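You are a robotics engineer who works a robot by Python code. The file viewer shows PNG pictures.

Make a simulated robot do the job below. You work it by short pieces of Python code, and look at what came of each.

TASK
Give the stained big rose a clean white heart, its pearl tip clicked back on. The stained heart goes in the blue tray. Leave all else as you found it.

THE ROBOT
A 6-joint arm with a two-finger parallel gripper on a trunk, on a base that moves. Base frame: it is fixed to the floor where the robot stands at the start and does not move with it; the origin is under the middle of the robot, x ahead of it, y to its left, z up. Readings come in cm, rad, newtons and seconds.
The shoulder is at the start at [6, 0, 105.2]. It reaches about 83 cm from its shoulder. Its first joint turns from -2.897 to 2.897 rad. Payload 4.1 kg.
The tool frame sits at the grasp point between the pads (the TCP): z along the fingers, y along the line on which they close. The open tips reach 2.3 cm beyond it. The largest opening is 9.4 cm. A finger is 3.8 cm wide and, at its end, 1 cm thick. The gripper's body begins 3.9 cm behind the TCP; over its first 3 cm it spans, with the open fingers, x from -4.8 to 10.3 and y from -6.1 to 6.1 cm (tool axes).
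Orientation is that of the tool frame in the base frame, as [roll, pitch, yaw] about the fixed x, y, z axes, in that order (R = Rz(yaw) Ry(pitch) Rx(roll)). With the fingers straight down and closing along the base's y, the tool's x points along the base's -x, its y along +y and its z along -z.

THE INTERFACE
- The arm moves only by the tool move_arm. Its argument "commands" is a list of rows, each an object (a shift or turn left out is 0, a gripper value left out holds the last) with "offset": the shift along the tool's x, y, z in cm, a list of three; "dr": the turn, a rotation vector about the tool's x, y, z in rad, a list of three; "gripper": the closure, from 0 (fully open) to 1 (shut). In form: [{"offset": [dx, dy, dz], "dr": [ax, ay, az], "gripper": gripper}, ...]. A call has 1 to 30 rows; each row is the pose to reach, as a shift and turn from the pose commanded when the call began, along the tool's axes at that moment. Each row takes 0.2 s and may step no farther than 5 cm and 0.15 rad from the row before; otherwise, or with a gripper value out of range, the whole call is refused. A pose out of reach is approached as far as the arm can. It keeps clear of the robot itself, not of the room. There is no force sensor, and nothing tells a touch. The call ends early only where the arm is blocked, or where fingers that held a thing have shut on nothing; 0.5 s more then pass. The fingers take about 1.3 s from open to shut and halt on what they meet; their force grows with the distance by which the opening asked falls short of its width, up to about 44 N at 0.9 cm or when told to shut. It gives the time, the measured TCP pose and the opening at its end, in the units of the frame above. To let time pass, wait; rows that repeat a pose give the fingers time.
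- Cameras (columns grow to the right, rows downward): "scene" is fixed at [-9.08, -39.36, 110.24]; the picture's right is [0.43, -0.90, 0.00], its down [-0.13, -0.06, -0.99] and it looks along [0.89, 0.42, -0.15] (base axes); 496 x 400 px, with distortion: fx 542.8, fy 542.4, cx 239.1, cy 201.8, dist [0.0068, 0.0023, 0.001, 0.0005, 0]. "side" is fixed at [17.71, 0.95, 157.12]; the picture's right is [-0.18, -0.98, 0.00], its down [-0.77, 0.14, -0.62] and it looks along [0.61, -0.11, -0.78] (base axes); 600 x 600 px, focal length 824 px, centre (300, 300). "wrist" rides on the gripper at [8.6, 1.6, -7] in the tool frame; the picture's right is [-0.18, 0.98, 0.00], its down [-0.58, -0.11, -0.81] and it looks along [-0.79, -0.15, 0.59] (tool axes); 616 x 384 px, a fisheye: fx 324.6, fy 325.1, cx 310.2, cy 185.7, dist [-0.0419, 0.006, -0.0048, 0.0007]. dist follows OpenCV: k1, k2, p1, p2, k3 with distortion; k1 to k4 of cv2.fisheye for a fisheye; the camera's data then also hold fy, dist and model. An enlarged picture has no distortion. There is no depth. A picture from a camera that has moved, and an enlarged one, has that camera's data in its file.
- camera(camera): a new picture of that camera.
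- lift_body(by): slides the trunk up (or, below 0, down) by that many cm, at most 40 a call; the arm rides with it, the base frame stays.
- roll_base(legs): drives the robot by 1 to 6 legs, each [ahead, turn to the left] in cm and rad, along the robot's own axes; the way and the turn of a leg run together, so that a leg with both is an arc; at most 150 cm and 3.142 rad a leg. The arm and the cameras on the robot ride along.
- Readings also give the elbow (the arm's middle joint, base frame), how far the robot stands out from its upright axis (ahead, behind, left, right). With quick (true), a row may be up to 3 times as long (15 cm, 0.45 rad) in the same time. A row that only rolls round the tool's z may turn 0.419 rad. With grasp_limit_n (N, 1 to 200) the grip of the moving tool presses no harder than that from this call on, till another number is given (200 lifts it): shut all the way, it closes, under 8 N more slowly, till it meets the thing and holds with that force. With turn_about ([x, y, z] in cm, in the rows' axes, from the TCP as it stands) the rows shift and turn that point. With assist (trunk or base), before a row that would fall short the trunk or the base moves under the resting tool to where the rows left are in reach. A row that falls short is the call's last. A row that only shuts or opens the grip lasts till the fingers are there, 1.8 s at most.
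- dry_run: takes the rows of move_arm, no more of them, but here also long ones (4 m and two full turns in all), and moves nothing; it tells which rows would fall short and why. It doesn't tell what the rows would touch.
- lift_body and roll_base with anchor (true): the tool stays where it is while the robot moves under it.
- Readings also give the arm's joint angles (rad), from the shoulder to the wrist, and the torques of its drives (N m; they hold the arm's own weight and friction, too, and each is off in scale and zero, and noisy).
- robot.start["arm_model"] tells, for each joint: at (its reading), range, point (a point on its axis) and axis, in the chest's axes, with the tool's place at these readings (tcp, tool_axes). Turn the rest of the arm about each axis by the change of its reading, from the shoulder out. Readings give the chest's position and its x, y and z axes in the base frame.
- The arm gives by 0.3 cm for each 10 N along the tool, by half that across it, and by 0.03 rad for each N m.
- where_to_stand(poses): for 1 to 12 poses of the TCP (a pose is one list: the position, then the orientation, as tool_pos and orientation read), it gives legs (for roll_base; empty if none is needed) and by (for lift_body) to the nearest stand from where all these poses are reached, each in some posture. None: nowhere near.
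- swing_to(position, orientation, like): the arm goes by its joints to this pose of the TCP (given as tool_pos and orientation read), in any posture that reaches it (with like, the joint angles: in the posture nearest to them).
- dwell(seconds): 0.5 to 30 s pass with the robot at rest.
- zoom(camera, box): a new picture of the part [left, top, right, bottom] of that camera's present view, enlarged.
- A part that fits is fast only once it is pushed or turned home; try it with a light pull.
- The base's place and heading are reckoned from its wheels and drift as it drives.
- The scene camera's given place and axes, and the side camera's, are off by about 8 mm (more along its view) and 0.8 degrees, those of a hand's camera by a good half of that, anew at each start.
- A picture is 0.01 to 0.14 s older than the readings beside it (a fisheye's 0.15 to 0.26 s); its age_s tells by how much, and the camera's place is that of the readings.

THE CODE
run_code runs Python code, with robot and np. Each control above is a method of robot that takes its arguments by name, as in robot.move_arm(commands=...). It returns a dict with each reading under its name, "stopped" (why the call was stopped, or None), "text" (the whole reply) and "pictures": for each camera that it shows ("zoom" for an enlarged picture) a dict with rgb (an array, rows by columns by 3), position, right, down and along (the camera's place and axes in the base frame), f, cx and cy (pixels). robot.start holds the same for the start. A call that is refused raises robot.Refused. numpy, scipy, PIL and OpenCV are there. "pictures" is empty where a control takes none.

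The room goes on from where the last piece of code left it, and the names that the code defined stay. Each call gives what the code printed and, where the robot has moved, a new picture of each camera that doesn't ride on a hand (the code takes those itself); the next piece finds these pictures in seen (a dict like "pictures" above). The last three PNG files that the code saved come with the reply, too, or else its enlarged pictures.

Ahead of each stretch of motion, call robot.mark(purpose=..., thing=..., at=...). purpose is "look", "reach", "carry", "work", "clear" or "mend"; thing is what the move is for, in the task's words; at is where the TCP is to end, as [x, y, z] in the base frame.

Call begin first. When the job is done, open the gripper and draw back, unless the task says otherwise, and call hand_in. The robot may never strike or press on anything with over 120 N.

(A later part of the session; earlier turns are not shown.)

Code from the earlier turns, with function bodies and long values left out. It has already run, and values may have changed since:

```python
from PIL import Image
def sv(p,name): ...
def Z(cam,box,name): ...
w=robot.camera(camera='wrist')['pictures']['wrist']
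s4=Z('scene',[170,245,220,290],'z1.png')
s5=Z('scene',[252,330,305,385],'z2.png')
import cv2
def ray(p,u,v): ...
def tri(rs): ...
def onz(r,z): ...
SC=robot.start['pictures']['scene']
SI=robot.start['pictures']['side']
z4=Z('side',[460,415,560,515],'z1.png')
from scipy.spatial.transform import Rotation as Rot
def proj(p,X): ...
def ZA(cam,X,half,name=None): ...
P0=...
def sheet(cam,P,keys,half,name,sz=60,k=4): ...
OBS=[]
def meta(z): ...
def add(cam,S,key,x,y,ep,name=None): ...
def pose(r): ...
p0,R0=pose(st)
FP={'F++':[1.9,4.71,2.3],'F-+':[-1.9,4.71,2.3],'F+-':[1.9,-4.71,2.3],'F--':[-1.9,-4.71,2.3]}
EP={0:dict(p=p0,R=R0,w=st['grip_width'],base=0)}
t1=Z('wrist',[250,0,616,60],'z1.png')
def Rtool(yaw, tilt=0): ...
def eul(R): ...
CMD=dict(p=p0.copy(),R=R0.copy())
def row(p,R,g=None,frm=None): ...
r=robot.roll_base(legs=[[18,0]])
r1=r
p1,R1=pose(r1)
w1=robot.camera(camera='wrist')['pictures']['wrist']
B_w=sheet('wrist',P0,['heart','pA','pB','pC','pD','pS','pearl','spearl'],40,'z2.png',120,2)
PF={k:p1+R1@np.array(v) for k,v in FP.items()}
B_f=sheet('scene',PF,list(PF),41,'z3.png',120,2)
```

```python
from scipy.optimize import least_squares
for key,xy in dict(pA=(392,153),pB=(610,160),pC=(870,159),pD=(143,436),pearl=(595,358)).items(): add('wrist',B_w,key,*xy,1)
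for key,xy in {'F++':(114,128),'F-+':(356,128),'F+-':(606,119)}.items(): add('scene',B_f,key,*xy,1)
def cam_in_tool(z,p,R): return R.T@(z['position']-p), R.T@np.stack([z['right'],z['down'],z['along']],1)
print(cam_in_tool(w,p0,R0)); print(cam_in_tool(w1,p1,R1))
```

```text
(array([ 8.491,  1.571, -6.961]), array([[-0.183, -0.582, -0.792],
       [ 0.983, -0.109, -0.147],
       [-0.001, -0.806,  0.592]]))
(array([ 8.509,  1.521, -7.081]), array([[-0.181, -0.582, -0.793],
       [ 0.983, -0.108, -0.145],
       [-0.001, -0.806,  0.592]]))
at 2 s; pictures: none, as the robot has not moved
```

```python
EP[0]['cam']=meta(w); EP[1]['cam']=meta(w1)
def orth(M):
    U,_,V=np.linalg.svd(M); return U@V
def axes(z): return orth(np.stack([z['right'],z['down'],z['along']],1))
def rv(x): return Rot.from_rotvec(x).as_matrix()
SIG={'pearl':0.03,'spearl':0.04}
TOOLPTS={}   # points that ride with the tool: name -> first guess
def fused():
    ts=[cam_in_tool(e['cam'],e['p'],e['R']) for e in EP.values()]
    tn=np.mean([t[0] for t in ts],0); Rn=orth(np.mean([t[1] for t in ts],0))
    for e in EP.values():
        Rc=axes(e['cam'])@Rn.T; e['Rf']=orth(Rc+e['R']); e['pf']=0.5*(e['p']+e['cam']['position']-e['Rf']@tn)
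    return tn,Rn
def BA(verbose=True):
    global SOL
    tn,Rn=fused()
    keys=sorted({o[2] for o in OBS if not o[2].startswith('F')}); eps=sorted(EP)
    def unpack(x):
        S={}; S['scene']=(SC['position']+x[0:3],rv(x[3:6])@axes(SC)); S['side']=(SI['position']+x[6:9],rv(x[9:12])@axes(SI))
        S['mount']=(tn+x[12:15],rv(x[15:18])@Rn); b=x[18:21]; S['fin']=x[21:24]; i=24; S['ep']={}
        for e in eps:
            p=EP[e]['pf']+x[i:i+3]; R=rv(x[i+3:i+6])@EP[e]['Rf']; i+=6
            if EP[e]['base']==0: Rb=rv([0,0,b[2]]); p=Rb@p+[b[0],b[1],0]; R=Rb@R
            S['ep'][e]=(p,R)
        S['P']={}
        for k in keys: S['P'][k]=x[i:i+3]; i+=3
        return S
    pri=np.array([.6]*3+[.01]*3+[.6]*3+[.01]*3+[.3]*3+[.006]*3+[.3,.3,.006]+[.03,.06,.03]+([.04]*3+[.001]*3)*len(eps))
    def res(x,det=False):
        S=unpack(x); out=[]
        for cam,z,k,u,v,e in OBS:
            p,R=S['ep'][e]
            if cam=='wrist': o=p+R@S['mount'][0]; A=R@S['mount'][1]
            else: o,A=S[cam]
            if k.startswith('F'):
                sx=1 if k[1]=='+' else -1; sy=1 if k[2]=='+' else -1; f=S['fin']
                X=p+R@np.array([sx*(1.9+f[0]),sy*(EP[e]['w']/2+f[1]),2.3+f[2]]); s=0.025
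            elif k in TOOLPTS: X=p+R@S['P'][k]; s=SIG.get(k,0.02)
            else: X=S['P'][k]; s=SIG.get(k,0.015)
            d=np.array([(u-z['cx'])/z['f'],(v-z['cy'])/z['f'],1]); d/=np.linalg.norm(d)
            c=A.T@(X-o); e1=np.cross([0,1,0],d); e1/=np.linalg.norm(e1); e2=np.cross(d,e1)
            out+=[c@e1/s,c@e2/s]
            if det and np.hypot(c@e1,c@e2)>det: print('  res',cam,k,e,round(c@e1,3),round(c@e2,3))
        zs=np.array([S['P'][k][2] for k in ('pA','pB','pC','pD')]); out+=list((zs-zs.mean())/0.015)
        return np.concatenate([out,x[:len(pri)]/pri])
    x0=np.concatenate([np.zeros(len(pri))]+[np.array(TOOLPTS[k] if k in TOOLPTS else P0[k],float) for k in keys])
    s=least_squares(res,x0,x_scale='jac'); SOL=unpack(s.x); C=np.linalg.inv(s.jac.T@s.jac); sd=np.sqrt(np.diag(C))
    if verbose:
        print('cost',round(2*s.cost,1),'n',len(s.fun)-len(x0)); res(s.x,0.035)
        print('scene',s.x[:6],'side',s.x[6:12]); print('mount',SOL['mount'][0],s.x[15:18],sd[12:15],'base',s.x[18:21],'fin',s.x[21:24])
        for j,k in enumerate(keys): print(k,SOL['P'][k],sd[len(pri)+3*j:len(pri)+3*j+3])
    return SOL
S=BA()
```

```text
cost 17.6 n 48
scene [-0.028 -0.538  0.042  0.01   0.002  0.007] side [ 0.231  0.532 -0.495  0.    -0.01  -0.001]
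mount [ 8.321  1.641 -7.352] [-0.01   0.     0.004] [0.051 0.039 0.07 ] base [ 0.118  0.22  -0.001] fin [-0.03   0.065  0.002]
heart [ 55.182 -14.385  80.723] [0.103 0.082 0.147]
pA [ 77.311 -20.057  77.81 ] [0.208 0.096 0.167]
pB [ 64.88 -10.91  77.81] [0.148 0.104 0.165]
pC [ 71.787 -32.922  77.811] [0.171 0.097 0.166]
pD [ 58.818 -30.082  77.815] [0.109 0.07  0.164]
pS [ 51.264 -23.584  76.79 ] [0.102 0.062 0.184]
pearl [64.651  3.861 89.006] [0.156 0.17  0.116]
spearl [86.298 -4.291 89.027] [0.276 0.154 0.132]
at 2 s; pictures: none, as the robot has not moved
```

```python
from scipy.spatial.transform import Slerp
from scipy.special import comb
CMD=dict(p=SOL['ep'][1][0].copy(),R=SOL['ep'][1][1].copy(),g=0.0)
def G(wd): return float(np.clip(1-wd/9.42,0,1))
def bez(pts,n=400):
    pts=np.array(pts,float); m=len(pts)-1; t=np.linspace(0,1,n)[:,None]
    return sum(comb(m,i)*t**i*(1-t)**(m-i)*pts[i] for i in range(m+1))
def plan(curve,n,R=None,g=None,rwin=(0,1),gwin=(0,1)):
    L=np.r_[0,np.cumsum(np.linalg.norm(np.diff(curve,axis=0),axis=1))]
    R=CMD['R'] if R is None else R; sl=Slerp([0,1],Rot.from_matrix([CMD['R'],R])); out=[]
    for i in range(1,n+1):
        t=i/n; s=t*t*(3-2*t)
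        p=np.array([np.interp(s*L[-1],L,curve[:,k]) for k in range(3)]) if L[-1]>1e-9 else curve[-1]
        a=np.clip((s-rwin[0])/(rwin[1]-rwin[0]),0,1); b=np.clip((s-gwin[0])/(gwin[1]-gwin[0]),0,1)
        out.append((p,sl(a).as_matrix(),None if g is None else CMD['g']+(g-CMD['g'])*b))
    return out
LOG=[]
def run(pl,**kw):
    global last
    r=robot.move_arm(commands=[row(*q) for q in pl],**kw); last=r
    CMD['p'],CMD['R']=np.array(pl[-1][0],float),pl[-1][1]
    gs=[q[2] for q in pl if q[2] is not None]
    if gs: CMD['g']=gs[-1]
    p,R=pose(r); LOG.append((CMD['p'].copy(),CMD['R'].copy(),r))
    print('t',r['time'],'stopped',r['stopped'],'pos',p,'err',p-CMD['p'],'rot err',Rot.from_matrix(R@CMD['R'].T).as_rotvec(),'w',r['grip_width'],'\n  tq',r['joint torques'],'q',r['joint angles'],'trunk',r['trunk travel left (down, up)'])
    return r
def line(p,n,**kw): return plan(bez([CMD['p'],p]),n,**kw)
def epoch(name='w.png'):
    e=max(EP)+1; p,R=pose(last); wp=robot.camera(camera='wrist')['pictures']['wrist']
    if name: sv(wp,name)
    EP[e]=dict(p=p,R=R,w=last['grip_width'],base=1,cam=meta(wp),cmd=(CMD['p'].copy(),CMD['R'].copy())); return e
def fingers():
    p,R=pose(last); h=last['grip_width']/2
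    return {k:p+R@np.array([v[0],np.sign(v[1])*h,2.3]) for k,v in FP.items()}
YAW=0.535; RW=Rtool(YAW)
for k in SOL['P']: P0[k]=SOL['P'][k].copy()
tgt=np.array([64.65,3.86,93.8])
pl=plan(bez([CMD['p'],[60,-6,107],tgt+[0,0,9],tgt]),14,R=RW,g=G(3.4),rwin=(0,.85),gwin=(0,.85))
print(robot.dry_run(commands=[row(*q) for q in pl])['text'])
robot.mark(purpose='reach',thing='pearl tip of the stained big rose',at=[64.65,3.86,90.6])
run(pl)
e2=epoch(None)
c1=ZA('scene',[64.65,3.86,90],41,'z1.png')
c2=Z('wrist',[215,20,405,210],'z2.png')
sv(robot.camera(camera='wrist')['pictures']['wrist'],'z3.png')
```

```text
every row is in reach
t 5.0 stopped None pos [64.44  3.93 93.81] err [-0.21  0.07  0.01] rot err [ 0.003  0.    -0.001] w 3.37 
  tq [-1.09, -13.12, -0.19, -5.19, -0.02, 0.06, -0.02] q [-0.089, 0.356, 0.0, 2.016, 0.002, 0.768, -0.443] trunk [-48.2, 10.8]
at 5 s; pictures: scene, side, z1.png, z2.png, z3.png
```

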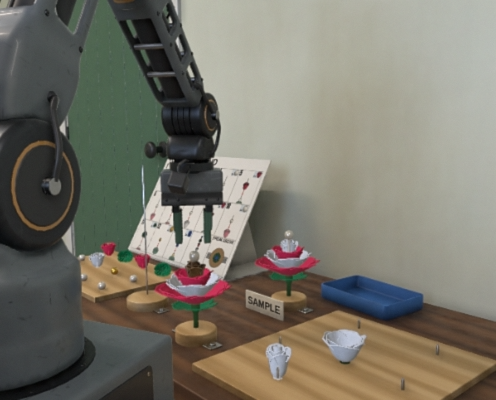

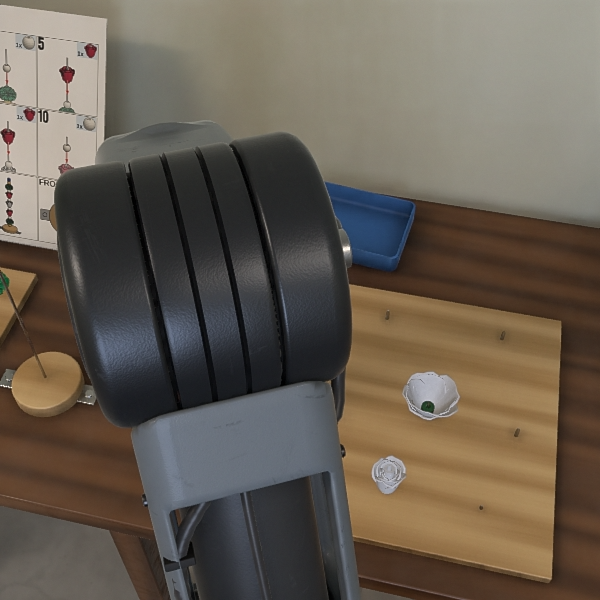

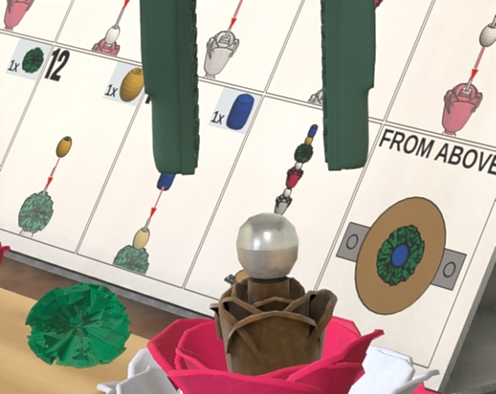

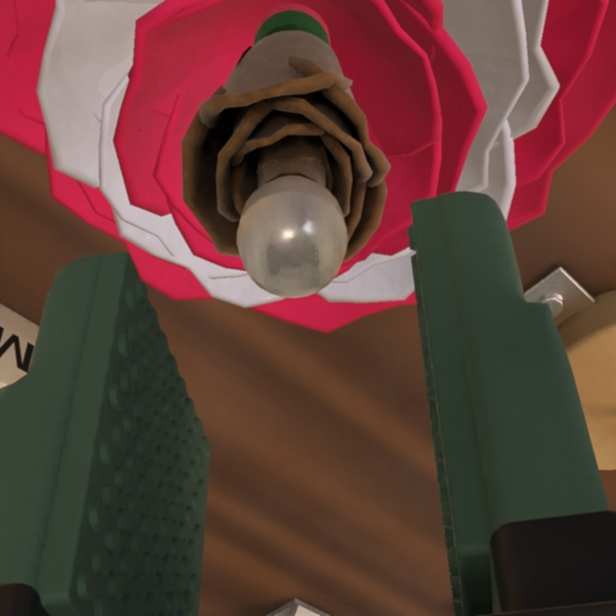

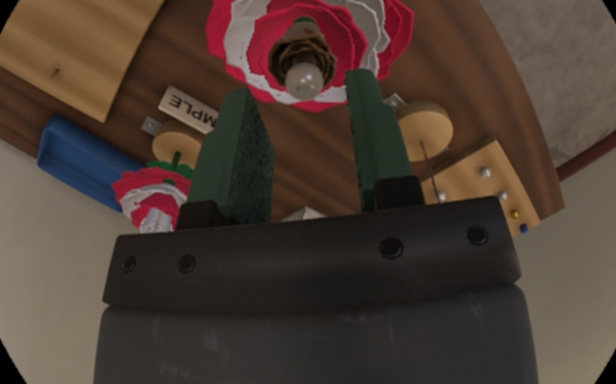

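```python
PF=fingers()
C_w=sheet('wrist',{**PF,**P0},['F++','F+-','F--','pA'],40,'z1.png',280,1)
C_s=sheet('scene',PF,['F++','F+-'],41,'z2.png',80,3)
c3=ZA('wrist',P0['pearl'],45,'z3.png')
```

```text
at 5 s; pictures: z1.png, z2.png, z3.png
```

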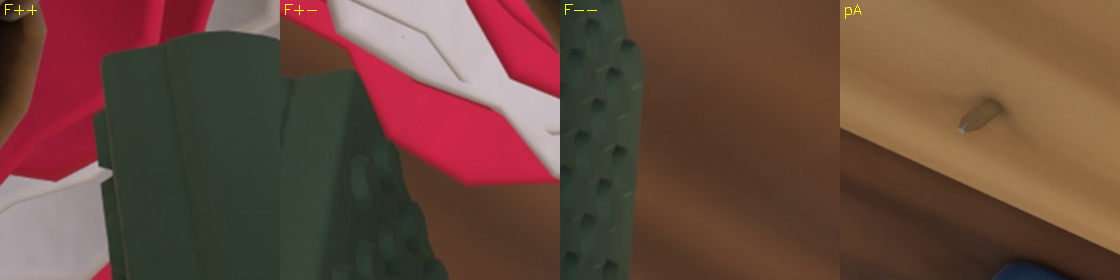

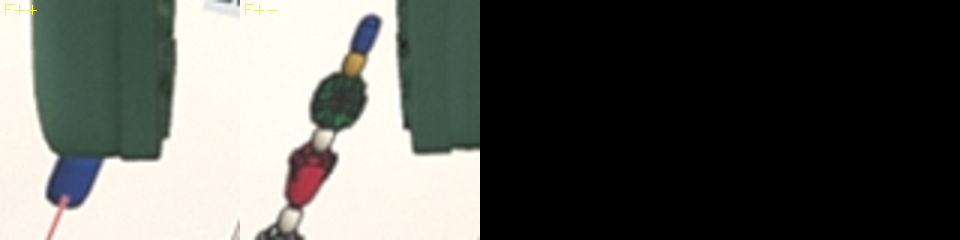

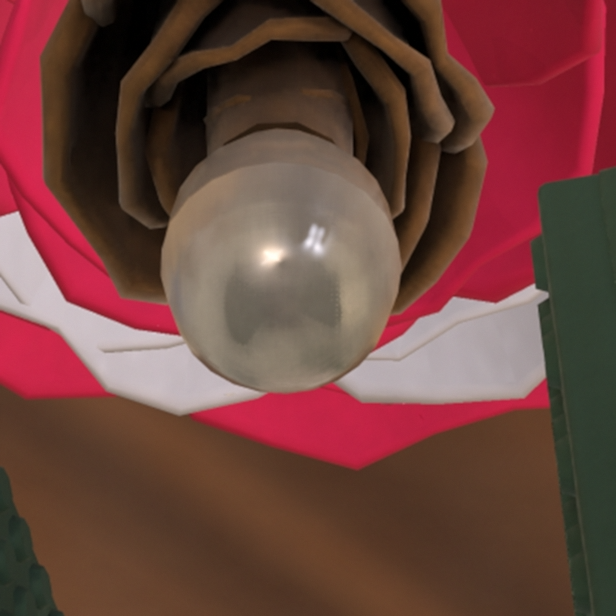

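```python
for key,xy in {'F++':(101,55),'F+-':(357,69),'F--':(645,62),'pA':(961,130)}.items(): add('wrist',C_w,key,*xy,e2)
for key,xy in {'F++':(161,159),'F+-':(413,154)}.items(): add('scene',C_s,key,*xy,e2)
OBS.append(('wrist',meta(c3),'pearl',281,262,e2))
S=BA()
def intool(X,e): p,R=SOL['ep'][e]; return R.T@(np.array(X)-p)
print('pose',SOL['ep'][e2][0],'cmd',CMD['p'],'pearl in tool',intool(S['P']['pearl'],e2))
def cal(cam,z,e=None):
    z=dict(z)
    if cam=='wrist':
        p,R=SOL['ep'][e] if e is not None else (np.zeros(3),np.eye(3)); o=p+R@SOL['mount'][0]; A=R@SOL['mount'][1]
    else: o,A=SOL[cam]
    z['position']=o; z['right'],z['down'],z['along']=A.T; return z
def onaxis(r,X):
    o,d=r; t=((np.array(X)[:2]-o[:2])@d[:2])/(d[:2]@d[:2]); return o+t*d
PE=S['P']['pearl']
for nm,uv in dict(top=(241,49),eqL=(196,93),eqR=(286,93),botL=(213,141),petalR=(335,163),petalR2=(344,175),petalL=(158,185),redR=(410,222),redL=(66,240),bodyL=(183,280),bodyR=(320,268)).items(): 
    X=onaxis(ray(cal('scene',s4),*uv),PE); print(nm,X,RW.T@(X-PE))
HE=S['P']['heart']
for nm,uv in dict(top=(243,113),botL=(210,343),botR=(278,343),petalR=(341,143),petalL=(157,152),pegtip=(244,261),bL=(178,225),bR=(318,230)).items(): 
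    X=onaxis(ray(cal('scene',s5),*uv),HE); print(nm,X,RW.T@(X-HE))
print('peg base',onaxis(ray(cal('side',z4),126,558),S['P']['pS']),onaxis(ray(cal('side',z4),336,124),S['P']['pD']))
```

```text
cost 25.0 n 62
  res wrist F-- 2 -0.006 0.039
scene [ 0.104 -0.665  0.065  0.01   0.002  0.01 ] side [ 0.365  0.504 -0.551 -0.001 -0.008  0.   ]
mount [ 8.306  1.63  -7.374] [-0.01   0.002  0.001] [0.031 0.024 0.047] base [ 0.126  0.179 -0.001] fin [-0.042  0.064  0.003]
heart [ 55.098 -14.386  80.783] [0.053 0.04  0.061]
pA [ 77.142 -19.998  77.881] [0.086 0.056 0.067]
pB [ 64.744 -10.899  77.881] [0.06  0.043 0.065]
pC [ 71.674 -32.843  77.88 ] [0.087 0.064 0.068]
pD [ 58.745 -30.043  77.885] [0.065 0.052 0.066]
pS [ 51.2   -23.575  76.865] [0.072 0.048 0.1  ]
pearl [64.502  3.845 89.049] [0.059 0.047 0.061]
spearl [86.068 -4.253 89.069] [0.125 0.069 0.08 ]
pose [64.427  3.896 93.794] cmd [64.65  3.86 93.8 ] pearl in tool [-0.032 -0.088  4.745]
top [64.516  3.822 89.933] [-0.    -0.027 -0.884]
eqL [64.078  4.541 89.134] [ 0.01   0.814 -0.085]
eqR [64.922  3.126 89.081] [ 0.005 -0.833 -0.032]
botL [64.231  4.294 88.218] [0.005 0.524 0.831]
petalR [65.348  2.362 87.736] [ 0.029 -1.707  1.313]
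petalR2 [65.425  2.221 87.504] [ 0.035 -1.868  1.545]
petalL [63.683  5.163 87.426] [0.033 1.551 1.623]
redR [65.98   1.155 86.589] [ 0.1   -3.068  2.46 ]
redL [62.727  6.578 86.469] [0.135 3.256 2.58 ]
bodyL [63.907  4.813 85.604] [0.019 1.136 3.445]
bodyR [65.196  2.639 85.746] [ 0.018 -1.392  3.303]
top [ 55.098 -14.387  80.768] [ 0.    -0.001  0.015]
botL [ 54.864 -13.816  76.22 ] [-0.089  0.609  4.563]
botR [ 55.336 -14.997  76.252] [ 0.107 -0.648  4.531]
petalR [ 55.728 -16.089  80.239] [ 0.326 -1.787  0.544]
petalL [ 54.47  -12.917  79.987] [-0.209  1.583  0.795]
pegtip [ 55.105 -14.405  77.859] [ 0.003 -0.02   2.924]
bL [ 54.629 -13.271  78.552] [-0.165  1.198  2.23 ]
bR [ 55.59  -15.692  78.515] [ 0.243 -1.375  2.268]
peg base [ 51.204 -23.571  76.312] [ 58.732 -30.06   76.268]
at 5 s; pictures: none, as the robot has not moved
```

```python
robot.mark(purpose='reach',thing='pearl tip of the stained big rose',at=[64.5,3.85,90.75])
tgt=CMD['p']+RW@np.array([-0.03,-0.09,3.04])
pl=line(tgt,5,g=G(2.5))
run(pl+[(tgt,RW,1.0)],grasp_limit_n=30)
e3=epoch(None)
d1=ZA('scene',[64.5,3.85,89.5],41,'z1.png')
d2=Z('wrist',[255,55,375,175],'z2.png')
```

```text
t 7.2 stopped None pos [64.61  3.84 90.75] err [-0.112  0.042 -0.01 ] rot err [ 0.004  0.002 -0.001] w 1.57 
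  tq [0.85, -13.18, 0.1, -5.7, -0.29, -0.03, -0.07] q [-0.086, 0.428, 0.0, 2.021, 0.005, 0.693, -0.449] trunk [-48.2, 10.8]
at 7 s; pictures: scene, side, z1.png, z2.png
```

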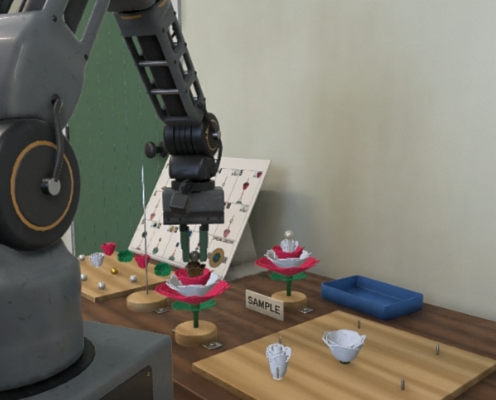

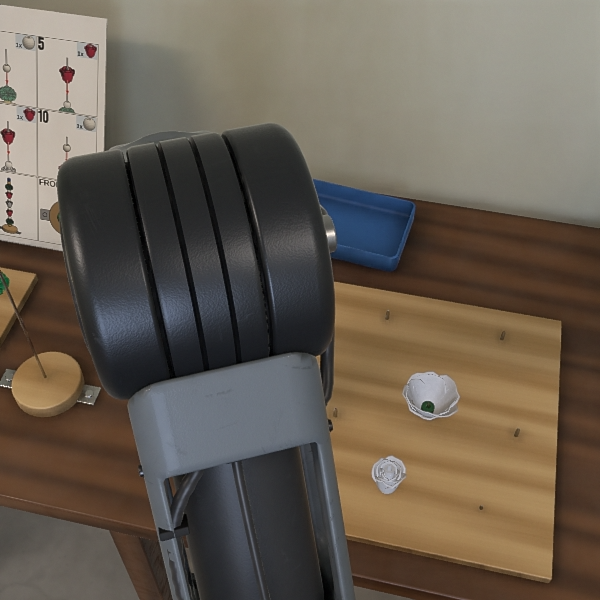

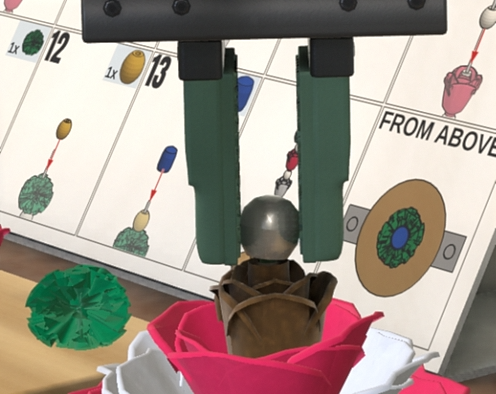

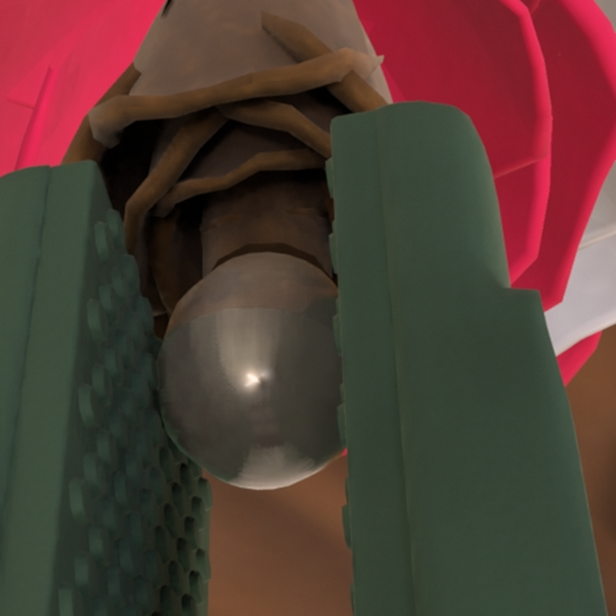

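```python
PEARL_CMD=CMD['p'].copy()
robot.mark(purpose='work',thing='pearl tip (pull it off the stem)',at=[64.5,3.85,93.75])
run(line(CMD['p']+[0,0,3.0],8))
e4=epoch(None)
d3=ZA('scene',[64.5,3.85,89.5],41,'z1.png')
d4=Z('wrist',[255,55,375,175],'z2.png')
d5=ZA('wrist',[64.5,3.85,89],40,'z3.png')
```

```text
t 9.2 stopped None pos [64.67  3.91 93.76] err [-0.052  0.112  0.   ] rot err [ 0.002  0.001 -0.001] w 1.56 
  tq [-0.07, -13.18, 0.04, -5.44, -0.04, 0.04, -0.06] q [-0.086, 0.363, 0.0, 2.005, 0.003, 0.773, -0.447] trunk [-48.2, 10.8]
at 9 s; pictures: scene, side, z1.png, z2.png, z3.png
```

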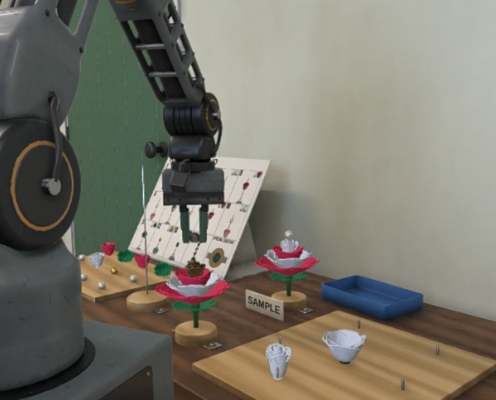

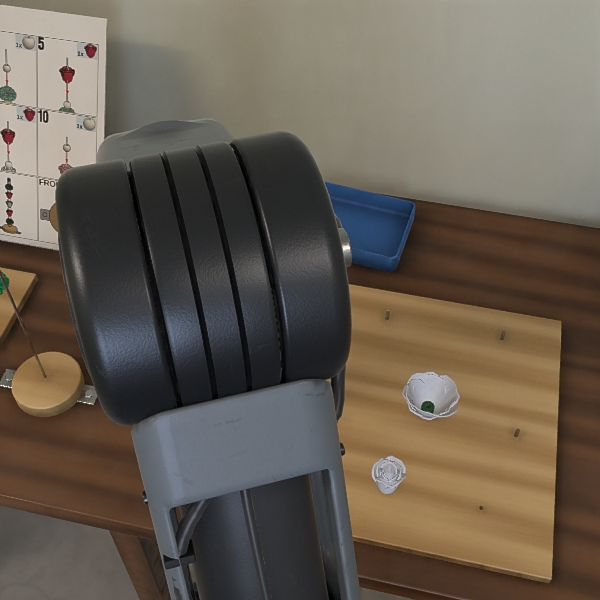

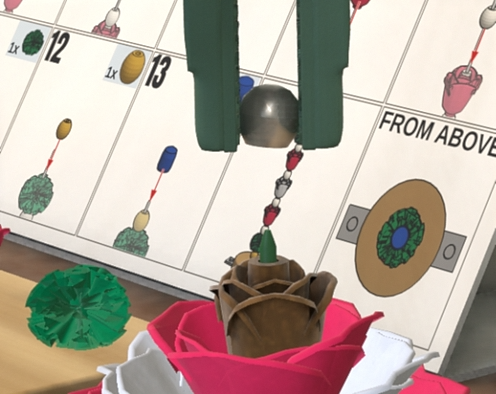

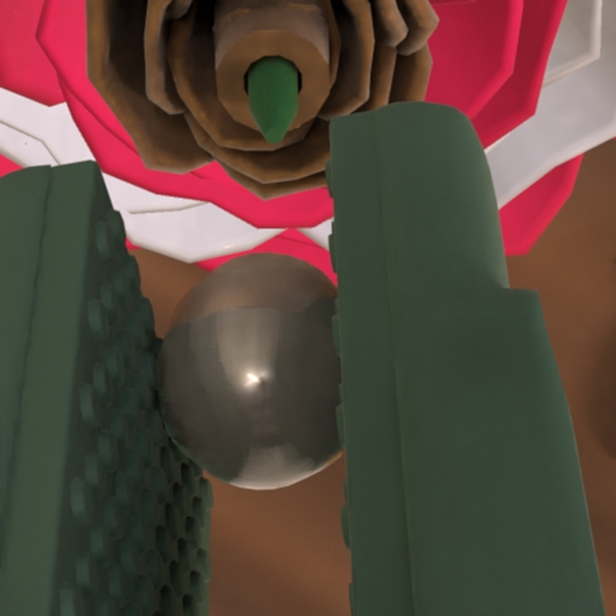

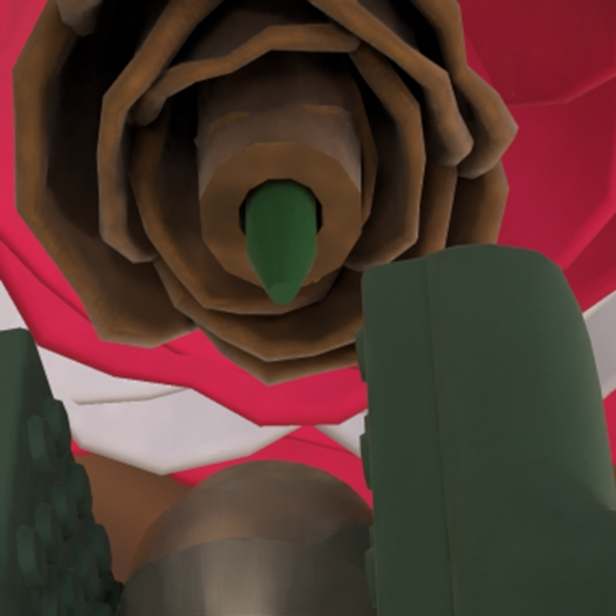

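```python
P0['stem']=[64.5,3.85,89.0]; P0['btop']=[64.5,3.85,88.15]
OBS+= [('wrist',meta(d5),'stem',283,293,e4),('scene',meta(d3),'stem',267,231,e4),('wrist',meta(d5),'btop',280,216,e4),('scene',meta(d3),'btop',268,260.5,e4),('wrist',meta(d2),'pearl',267,372,e3)]
OBS+= [('wrist',meta(d4),'F++',330,117,e4),('wrist',meta(d4),'F+-',98,160,e4)]
TOOLPTS['hp']=[0,0,1.7]; SIG['hp']=0.03
OBS+= [('wrist',meta(d4),'hp',267,372,e4),('scene',meta(d3),'hp',269.5,115.5,e4),('scene',meta(d1),'hp',269.5,227,e3)]
S=BA()
print(S['ep'][e3][0],S['ep'][e4][0],'stem in tool',intool(S['P']['stem'],e4),intool(S['P']['stem'],e3))
bias=np.array([0.1,-0.06,0.0])
tgt=S['P']['pS']+[0,0,3.5]-RW@np.r_[S['P']['hp'][:2],0]+bias
pl=plan(bez([CMD['p'],CMD['p']+[-4,-8,1.5],tgt+[0,0,15],tgt]),15)
print(np.array([q[0] for q in pl]))
print(robot.dry_run(commands=[row(*q) for q in pl])['text'])
robot.mark(purpose='carry',thing='pearl tip (park it on the short peg)',at=[51.2,-23.6,78.8])
run(pl)
e5=epoch(None)
g1=Z('wrist',[255,55,375,175],'z1.png')
g2=ZA('scene',S['P']['pS']+[0,0,2],41,'z2.png')
sv(robot.camera(camera='wrist')['pictures']['wrist'],'z3.png')
```

```text
cost 31.5 n 73
  res wrist F-- 2 -0.008 0.04
scene [ 0.055 -0.688  0.047  0.01   0.002  0.01 ] side [ 0.363  0.524 -0.524 -0.001 -0.007  0.   ]
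mount [ 8.313  1.635 -7.383] [-0.011  0.002  0.001] [0.03  0.022 0.046] base [ 0.112  0.172 -0.001] fin [-0.041  0.07   0.002]
btop [64.587  3.93  88.069] [0.059 0.038 0.057]
heart [ 55.084 -14.366  80.75 ] [0.049 0.035 0.059]
hp [0.061 0.012 1.746] [0.073 0.023 0.065]
pA [ 77.131 -19.979  77.85 ] [0.082 0.05  0.065]
pB [ 64.731 -10.876  77.849] [0.055 0.035 0.063]
pC [ 71.662 -32.83   77.848] [0.085 0.059 0.067]
pD [ 58.731 -30.031  77.852] [0.063 0.049 0.065]
pS [ 51.183 -23.561  76.831] [0.069 0.046 0.098]
pearl [64.493  3.871 89.028] [0.052 0.035 0.059]
spearl [86.054 -4.225 89.048] [0.121 0.06  0.078]
stem [64.613  3.954 88.88 ] [0.06  0.039 0.056]
[64.615  3.859 90.754] [64.696  3.855 93.818] stem in tool [0.022 0.117 4.939] [-0.047  0.077  1.874]
[[ 64.509   3.372  93.837]
 [ 63.911   2.169  94.022]
 [ 62.986   0.3    94.231]
 [ 61.796  -2.12   94.379]
 [ 60.4    -4.969  94.383]
 [ 58.864  -8.114  94.157]
 [ 57.257 -11.411  93.61 ]
 [ 55.661 -14.693  92.642]
 [ 54.179 -17.746  91.156]
 [ 52.938 -20.305  89.115]
 [ 52.064 -22.109  86.67 ]
 [ 51.584 -23.101  84.211]
 [ 51.392 -23.497  82.164]
 [ 51.345 -23.593  80.813]
 [ 51.342 -23.6    80.331]]
every row is in reach
t 12.6 stopped None pos [ 51.22 -23.77  80.06] err [-0.122 -0.17  -0.271] rot err [ 0.003  0.    -0.001] w 1.56 
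  tq [-0.77, -13.48, -0.25, -2.78, 0.02, 0.0, -0.09] q [0.73, 0.627, 0.0, 2.168, 0.003, 0.349, -1.264] trunk [-48.2, 10.8]
at 13 s; pictures: scene, side, z1.png, z2.png, z3.png
```

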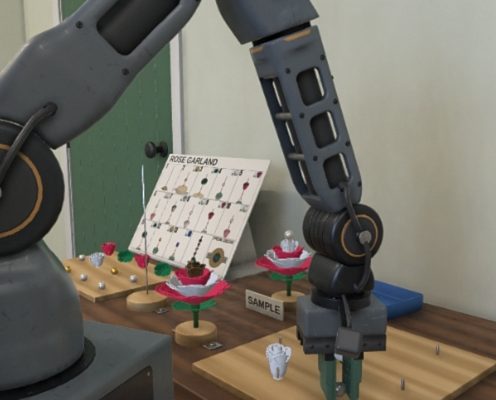

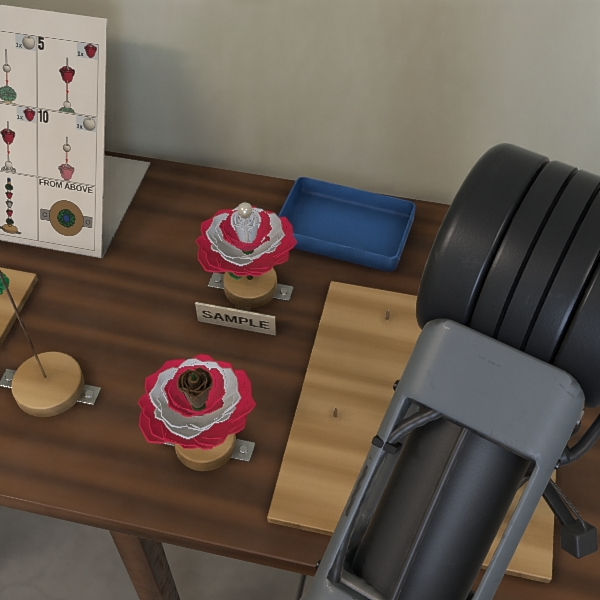

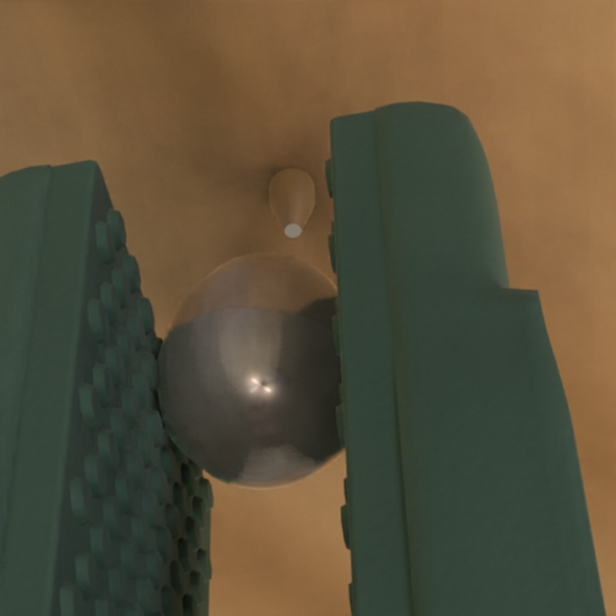

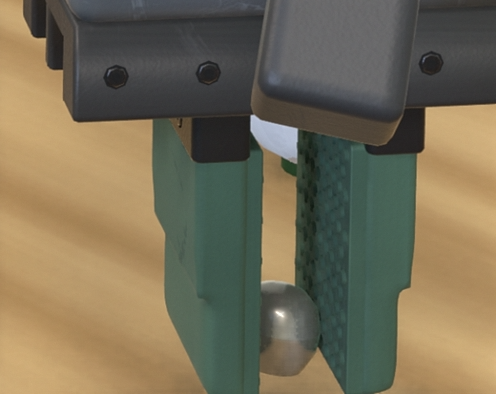

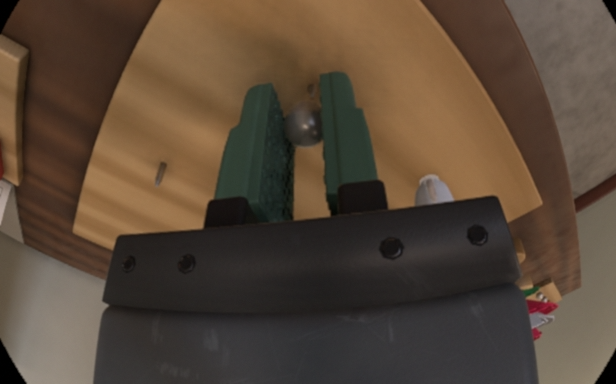

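```python
for k in SOL['P']:
    if k not in TOOLPTS: P0[k]=SOL['P'][k].copy()
D_w=sheet('wrist',P0,['pD'],40,'z1.png',280,1)
D_s=sheet('side',P0,['stem'],50,'z2.png',140,2)
g3=Z('scene',[315,370,365,400],'z3.png')
```

```text
at 13 s; pictures: z1.png, z2.png, z3.png
```

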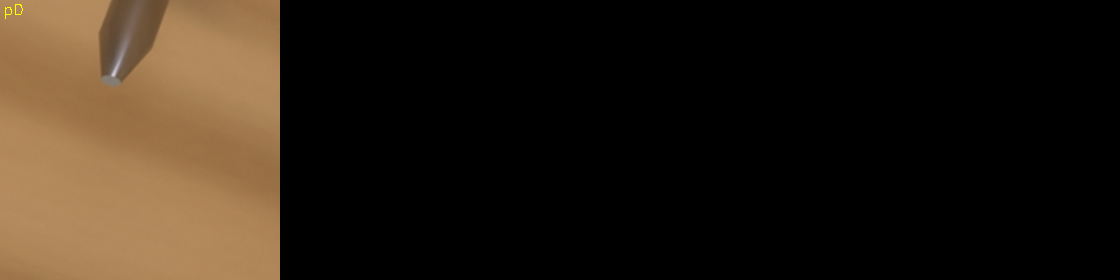

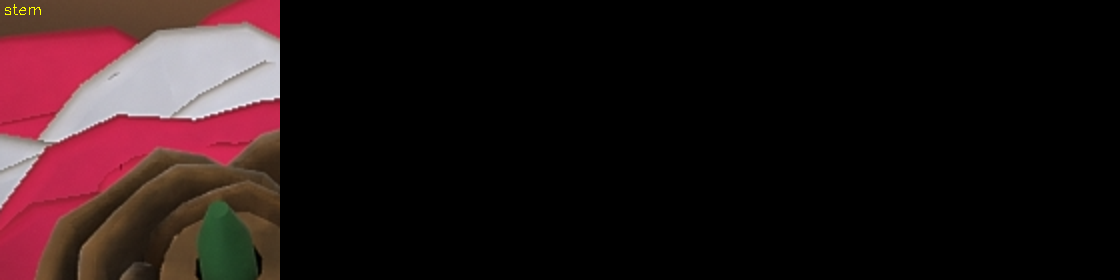

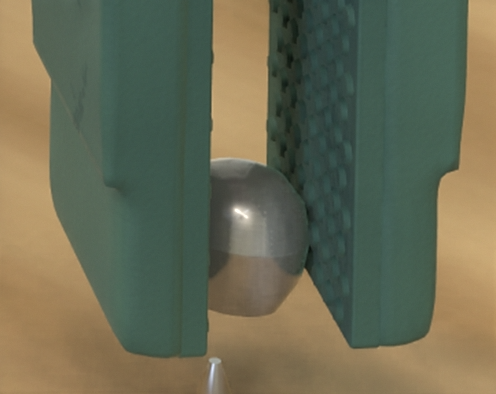

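```python
add('wrist',D_w,'pD',111,80,e5); add('side',D_s,'stem',219,208,e5)
OBS+=[('wrist',meta(g1),'pS',293,231,e5),('scene',meta(g3),'pS',214,361,e5),('scene',meta(g3),'F++',207,356,e5),('scene',meta(g3),'F+-',351,349,e5),('scene',meta(g3),'hp',236,236,e5)]
OBS+=[('scene',meta(d3),'F++',238,151,e4),('scene',meta(d3),'F+-',302,149.5,e4),('scene',meta(d1),'F++',238,264,e3),('scene',meta(d1),'F+-',303,261.5,e3)]
S=BA()
print(S['ep'][e5][0],'peg in tool',intool(S['P']['pS'],e5),'stem in tool e3',intool(S['P']['stem'],e3),intool(S['P']['pearl'],e3))
```

```text
cost 73.3 n 95
  res wrist F-- 0 0.028 -0.03
  res wrist pearl 3 0.032 -0.019
  res scene hp 4 -0.025 0.026
  res scene F+- 5 0.002 -0.035
  res scene hp 5 0.016 -0.034
scene [-0.191 -0.655  0.11   0.011  0.003  0.008] side [ 0.409  0.705 -0.184 -0.001 -0.004 -0.003]
mount [ 8.343  1.659 -7.478] [-0.012  0.004  0.003] [0.026 0.02  0.041] base [-0.005  0.167 -0.001] fin [-0.034  0.082  0.004]
btop [64.551  3.924 88.022] [0.042 0.031 0.043]
heart [ 55.02  -14.355  80.662] [0.038 0.026 0.045]
hp [0.013 0.018 1.795] [0.056 0.018 0.043]
pA [ 77.084 -20.043  77.742] [0.064 0.039 0.049]
pB [ 64.698 -10.875  77.743] [0.042 0.029 0.047]
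pC [ 71.566 -32.917  77.74 ] [0.064 0.042 0.05 ]
pD [ 58.62 -30.08  77.74] [0.047 0.033 0.048]
pS [ 51.051 -23.571  76.743] [0.041 0.03  0.05 ]
pearl [64.534  3.919 88.963] [0.043 0.031 0.05 ]
spearl [86.124 -4.259 88.952] [0.106 0.054 0.069]
stem [64.574  3.94  88.84 ] [0.039 0.029 0.043]
[ 51.253 -23.792  80.163] peg in tool [0.067 0.287 3.42 ] stem in tool e3 [-0.001  0.07   1.898] [0.044 0.073 1.776]
at 13 s; pictures: none, as the robot has not moved
```

```python
run(line(CMD['p']+RW@np.array([0.06,0.27,0.5]),3))
e6=epoch(None)
g1=Z('wrist',[255,55,375,175],'z1.png')
g3=Z('scene',[305,385,375,400],'z2.png')
def mark(z,cam,pts,name,e=None):
    im=z['rgb'].copy(); c=cal(cam,z,e)
    for X in pts:
        u,v=proj(c,X); cv2.drawMarker(im,(int(round(u)),int(round(v))),(255,255,0),cv2.MARKER_CROSS,7,1); print(np.round(X,2),round(u,1),round(v,1))
    Image.fromarray(im).save(name)
mark(g1,'wrist',[[0,0.02,2.62],[0,0.02,2.92],[0,0.02,3.5]],'z1.png')
```

```text
t 13.3 stopped None pos [ 50.97 -23.54  79.69] err [-0.183 -0.141 -0.141] rot err [ 0.003  0.    -0.001] w 1.56 
  tq [-0.66, -13.46, 0.21, -2.89, -0.08, 0.03, 0.01] q [0.726, 0.634, 0.0, 2.178, 0.005, 0.332, -1.262] trunk [-48.2, 10.8]
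[0.   0.02 2.62] 265.3 305.2
[0.   0.02 2.92] 265.2 281.9
[0.   0.02 3.5 ] 265.0 238.6
at 13 s; pictures: scene, side, z2.png, z1.png
```

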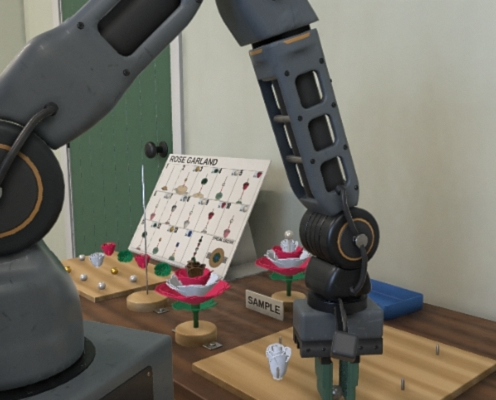

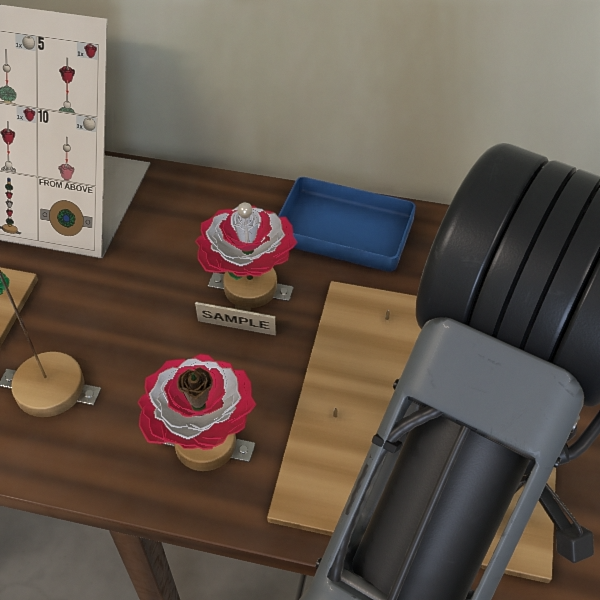

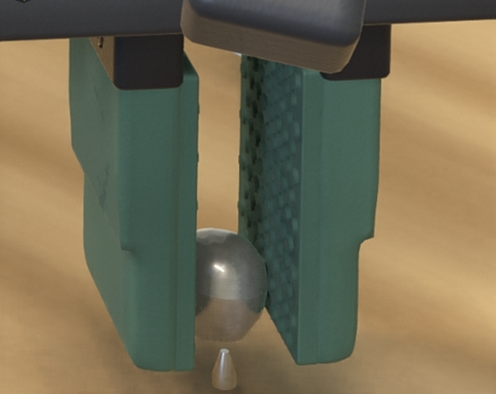

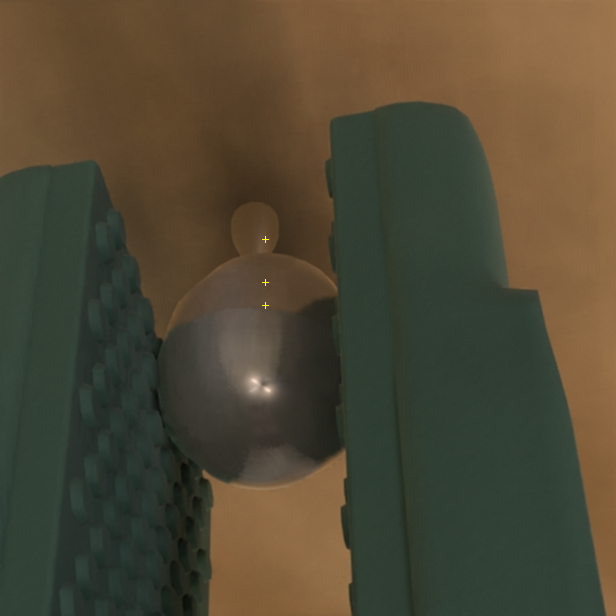

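```python
OBS+=[('wrist',meta(g1),'pS',255,267,e6),('scene',meta(g3),'pS',224,351,e6),('scene',meta(g3),'F++',195,371,e6),('scene',meta(g3),'F+-',298,365,e6)]
S=BA(False); d=intool(S['P']['pS'],e6); print(d,S['P']['hp'])
assert np.hypot(d[0],d[1])<0.2
run(line(CMD['p']+RW@np.array([d[0]*0.8,(d[1]-0.02)*0.8,d[2]+0.58-2.62+0.03]),4))
e7=epoch(None)
g1=Z('wrist',[255,55,375,175],'z1.png')
g3=Z('scene',[305,392,375,400],'z2.png')
```

```text
[ 0.109 -0.067  2.981] [0.012 0.015 1.793]
t 14.4 stopped None pos [ 51.19 -23.6   78.86] err [ 0.077 -0.097 -0.   ] rot err [ 0.002 -0.002 -0.001] w 1.56 
  tq [0.26, -12.42, 0.16, -1.82, -0.11, 0.36, -0.02] q [0.73, 0.665, 0.0, 2.166, 0.01, 0.309, -1.271] trunk [-48.2, 10.8]
at 14 s; pictures: scene, side, z1.png, z2.png
```

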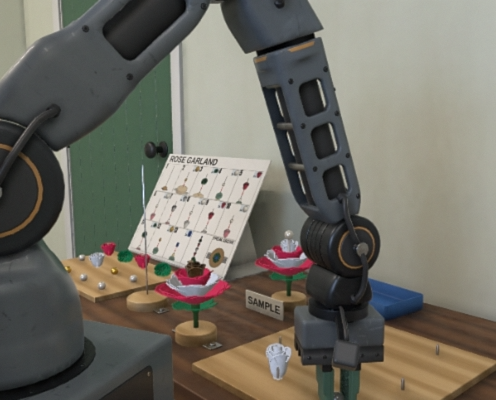

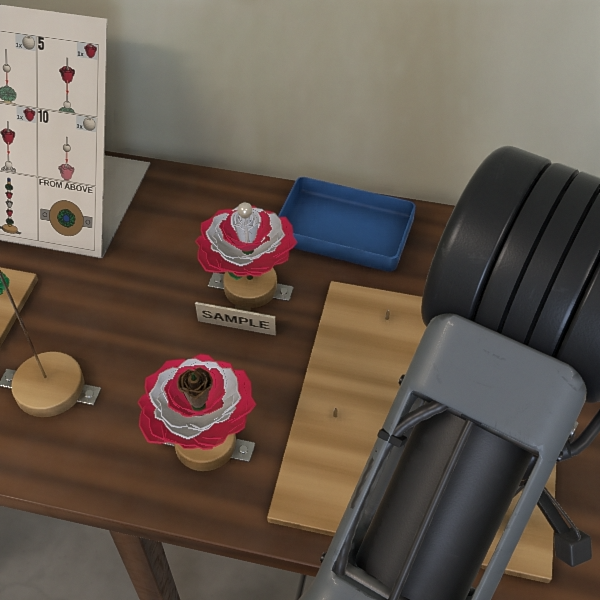

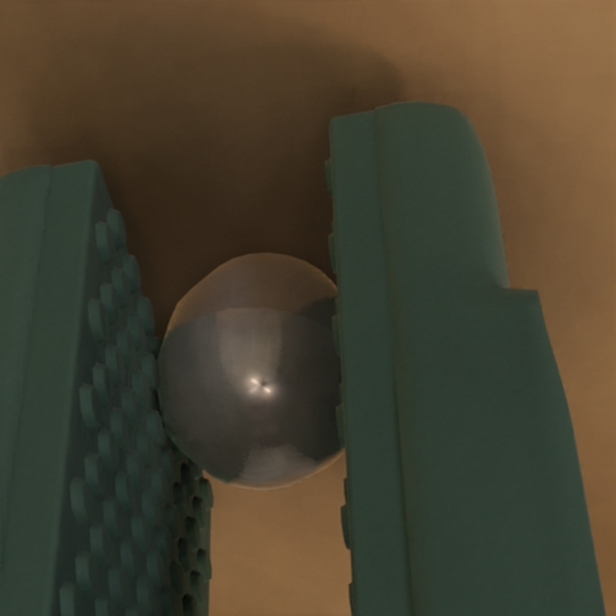

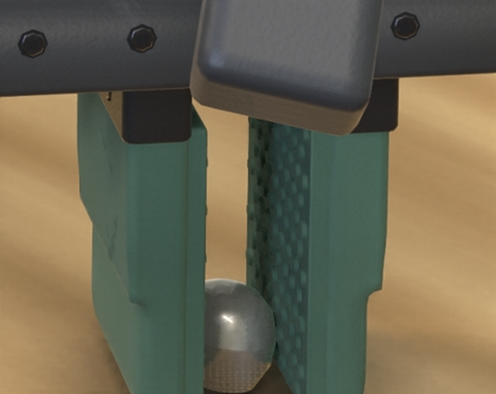

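```python
PEG_CMD=CMD['p'].copy()
robot.mark(purpose='clear',thing='pearl tip (left on the short peg)',at=(CMD['p']).tolist())
run([(CMD['p'],RW,G(3.0))])
ST=S['P']['stem'].copy()
tgt=np.array([ST[0]+0.08,ST[1]-0.08,89.05])
robot.mark(purpose='reach',thing='stained heart',at=tgt.tolist())
c=np.vstack([bez([CMD['p'],CMD['p']+[0,0,2]],20),bez([CMD['p']+[0,0,2],CMD['p']+[0,0,19],tgt+[0,0,13],tgt+[0,0,3]]),bez([tgt+[0,0,3],tgt],30)])
pl=plan(c,17,g=G(4.8),gwin=(0.1,0.7))
print(np.array([q[0] for q in pl]))
run(pl)
e8=epoch(None)
h1=ZA('scene',[64.5,3.85,88],41,'z1.png')
h2=Z('wrist',[215,20,405,210],'z2.png')
h3=ZA('side',S['P']['pS'],50,'z3.png')
```

```text
t 15.2 stopped None pos [ 51.09 -23.61  78.8 ] err [-0.023 -0.107 -0.06 ] rot err [ 0.002 -0.002 -0.001] w 2.98 
  tq [-0.51, -14.03, -0.11, -2.89, -0.18, 0.15, 0.07] q [0.731, 0.663, 0.0, 2.171, 0.01, 0.305, -1.272] trunk [-48.2, 10.8]
[[ 51.113 -23.503  79.325]
 [ 51.113 -23.503  80.644]
 [ 51.168 -23.393  82.697]
 [ 51.448 -22.827  85.302]
 [ 52.078 -21.553  88.158]
 [ 53.097 -19.491  90.912]
 [ 54.45  -16.755  93.298]
 [ 56.037 -13.546  95.183]
 [ 57.759 -10.065  96.511]
 [ 59.522  -6.498  97.252]
 [ 61.24   -3.025  97.357]
 [ 62.805   0.14   96.728]
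 [ 64.035   2.627  95.19 ]
 [ 64.606   3.783  92.888]
 [ 64.64    3.852  90.834]
 [ 64.64    3.852  89.515]
 [ 64.64    3.852  89.05 ]]
t 19.1 stopped None pos [64.66  3.77 89.02] err [ 0.02  -0.082 -0.03 ] rot err [-0.002 -0.001 -0.003] w 4.75 
  tq [-0.27, -13.37, 0.2, -5.06, -0.04, 0.18, -0.06] q [-0.084, 0.468, 0.0, 2.026, -0.002, 0.648, -0.445] trunk [-48.2, 10.8]
at 19 s; pictures: scene, side, z1.png, z2.png, z3.png
```

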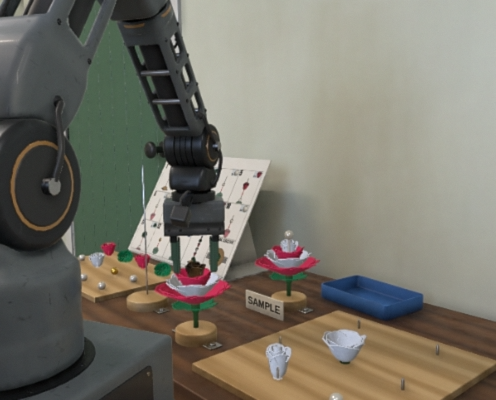

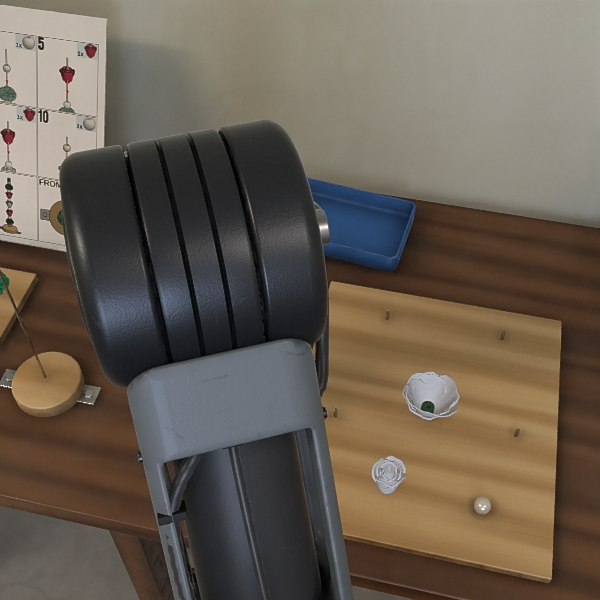

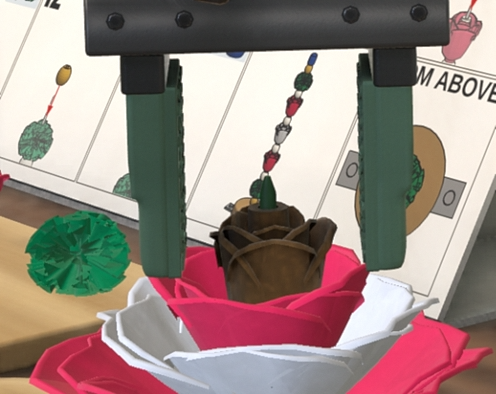

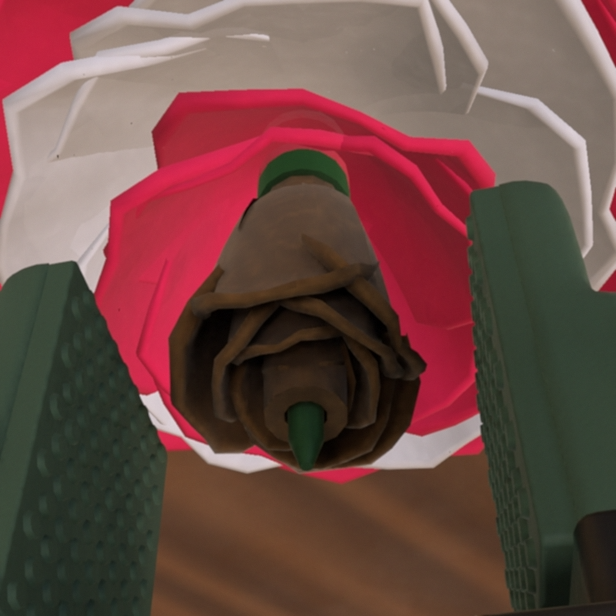

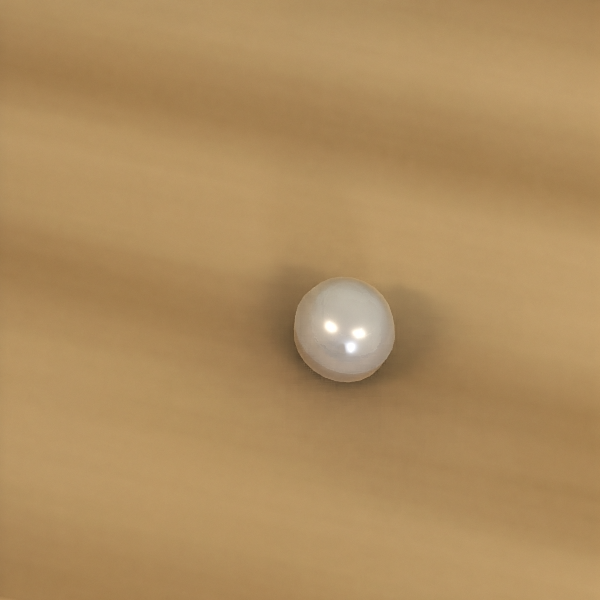

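```python
OBS+=[('wrist',meta(h2),'stem',307,467,e8),('scene',meta(h1),'F++',180,277.5,e8),('scene',meta(h1),'F+-',366,271,e8),('wrist',meta(h2),'F++',469,192,e8),('wrist',meta(h2),'F+-',77,260,e8)]
S=BA(False); print(intool(S['P']['stem'],e8))
tgt=CMD['p']+RW@np.array([0,0.07,0])
run([(tgt,RW,G(4.0)),(tgt,RW,1.0)],grasp_limit_n=14)
e9=epoch(None)
h1=ZA('scene',[64.5,3.85,88],41,'z1.png')
h2=Z('wrist',[215,20,405,210],'z2.png')
```

```text
[-0.161  0.098  0.128]
t 20.7 stopped None pos [64.61  3.83 89.04] err [ 0.005 -0.082 -0.01 ] rot err [-0.002 -0.001 -0.003] w 3.12 
  tq [-0.49, -13.31, -0.04, -4.81, -0.04, 0.09, 0.0] q [-0.087, 0.464, 0.0, 2.028, -0.002, 0.648, -0.442] trunk [-48.2, 10.8]
at 21 s; pictures: scene, side, z1.png, z2.png
```

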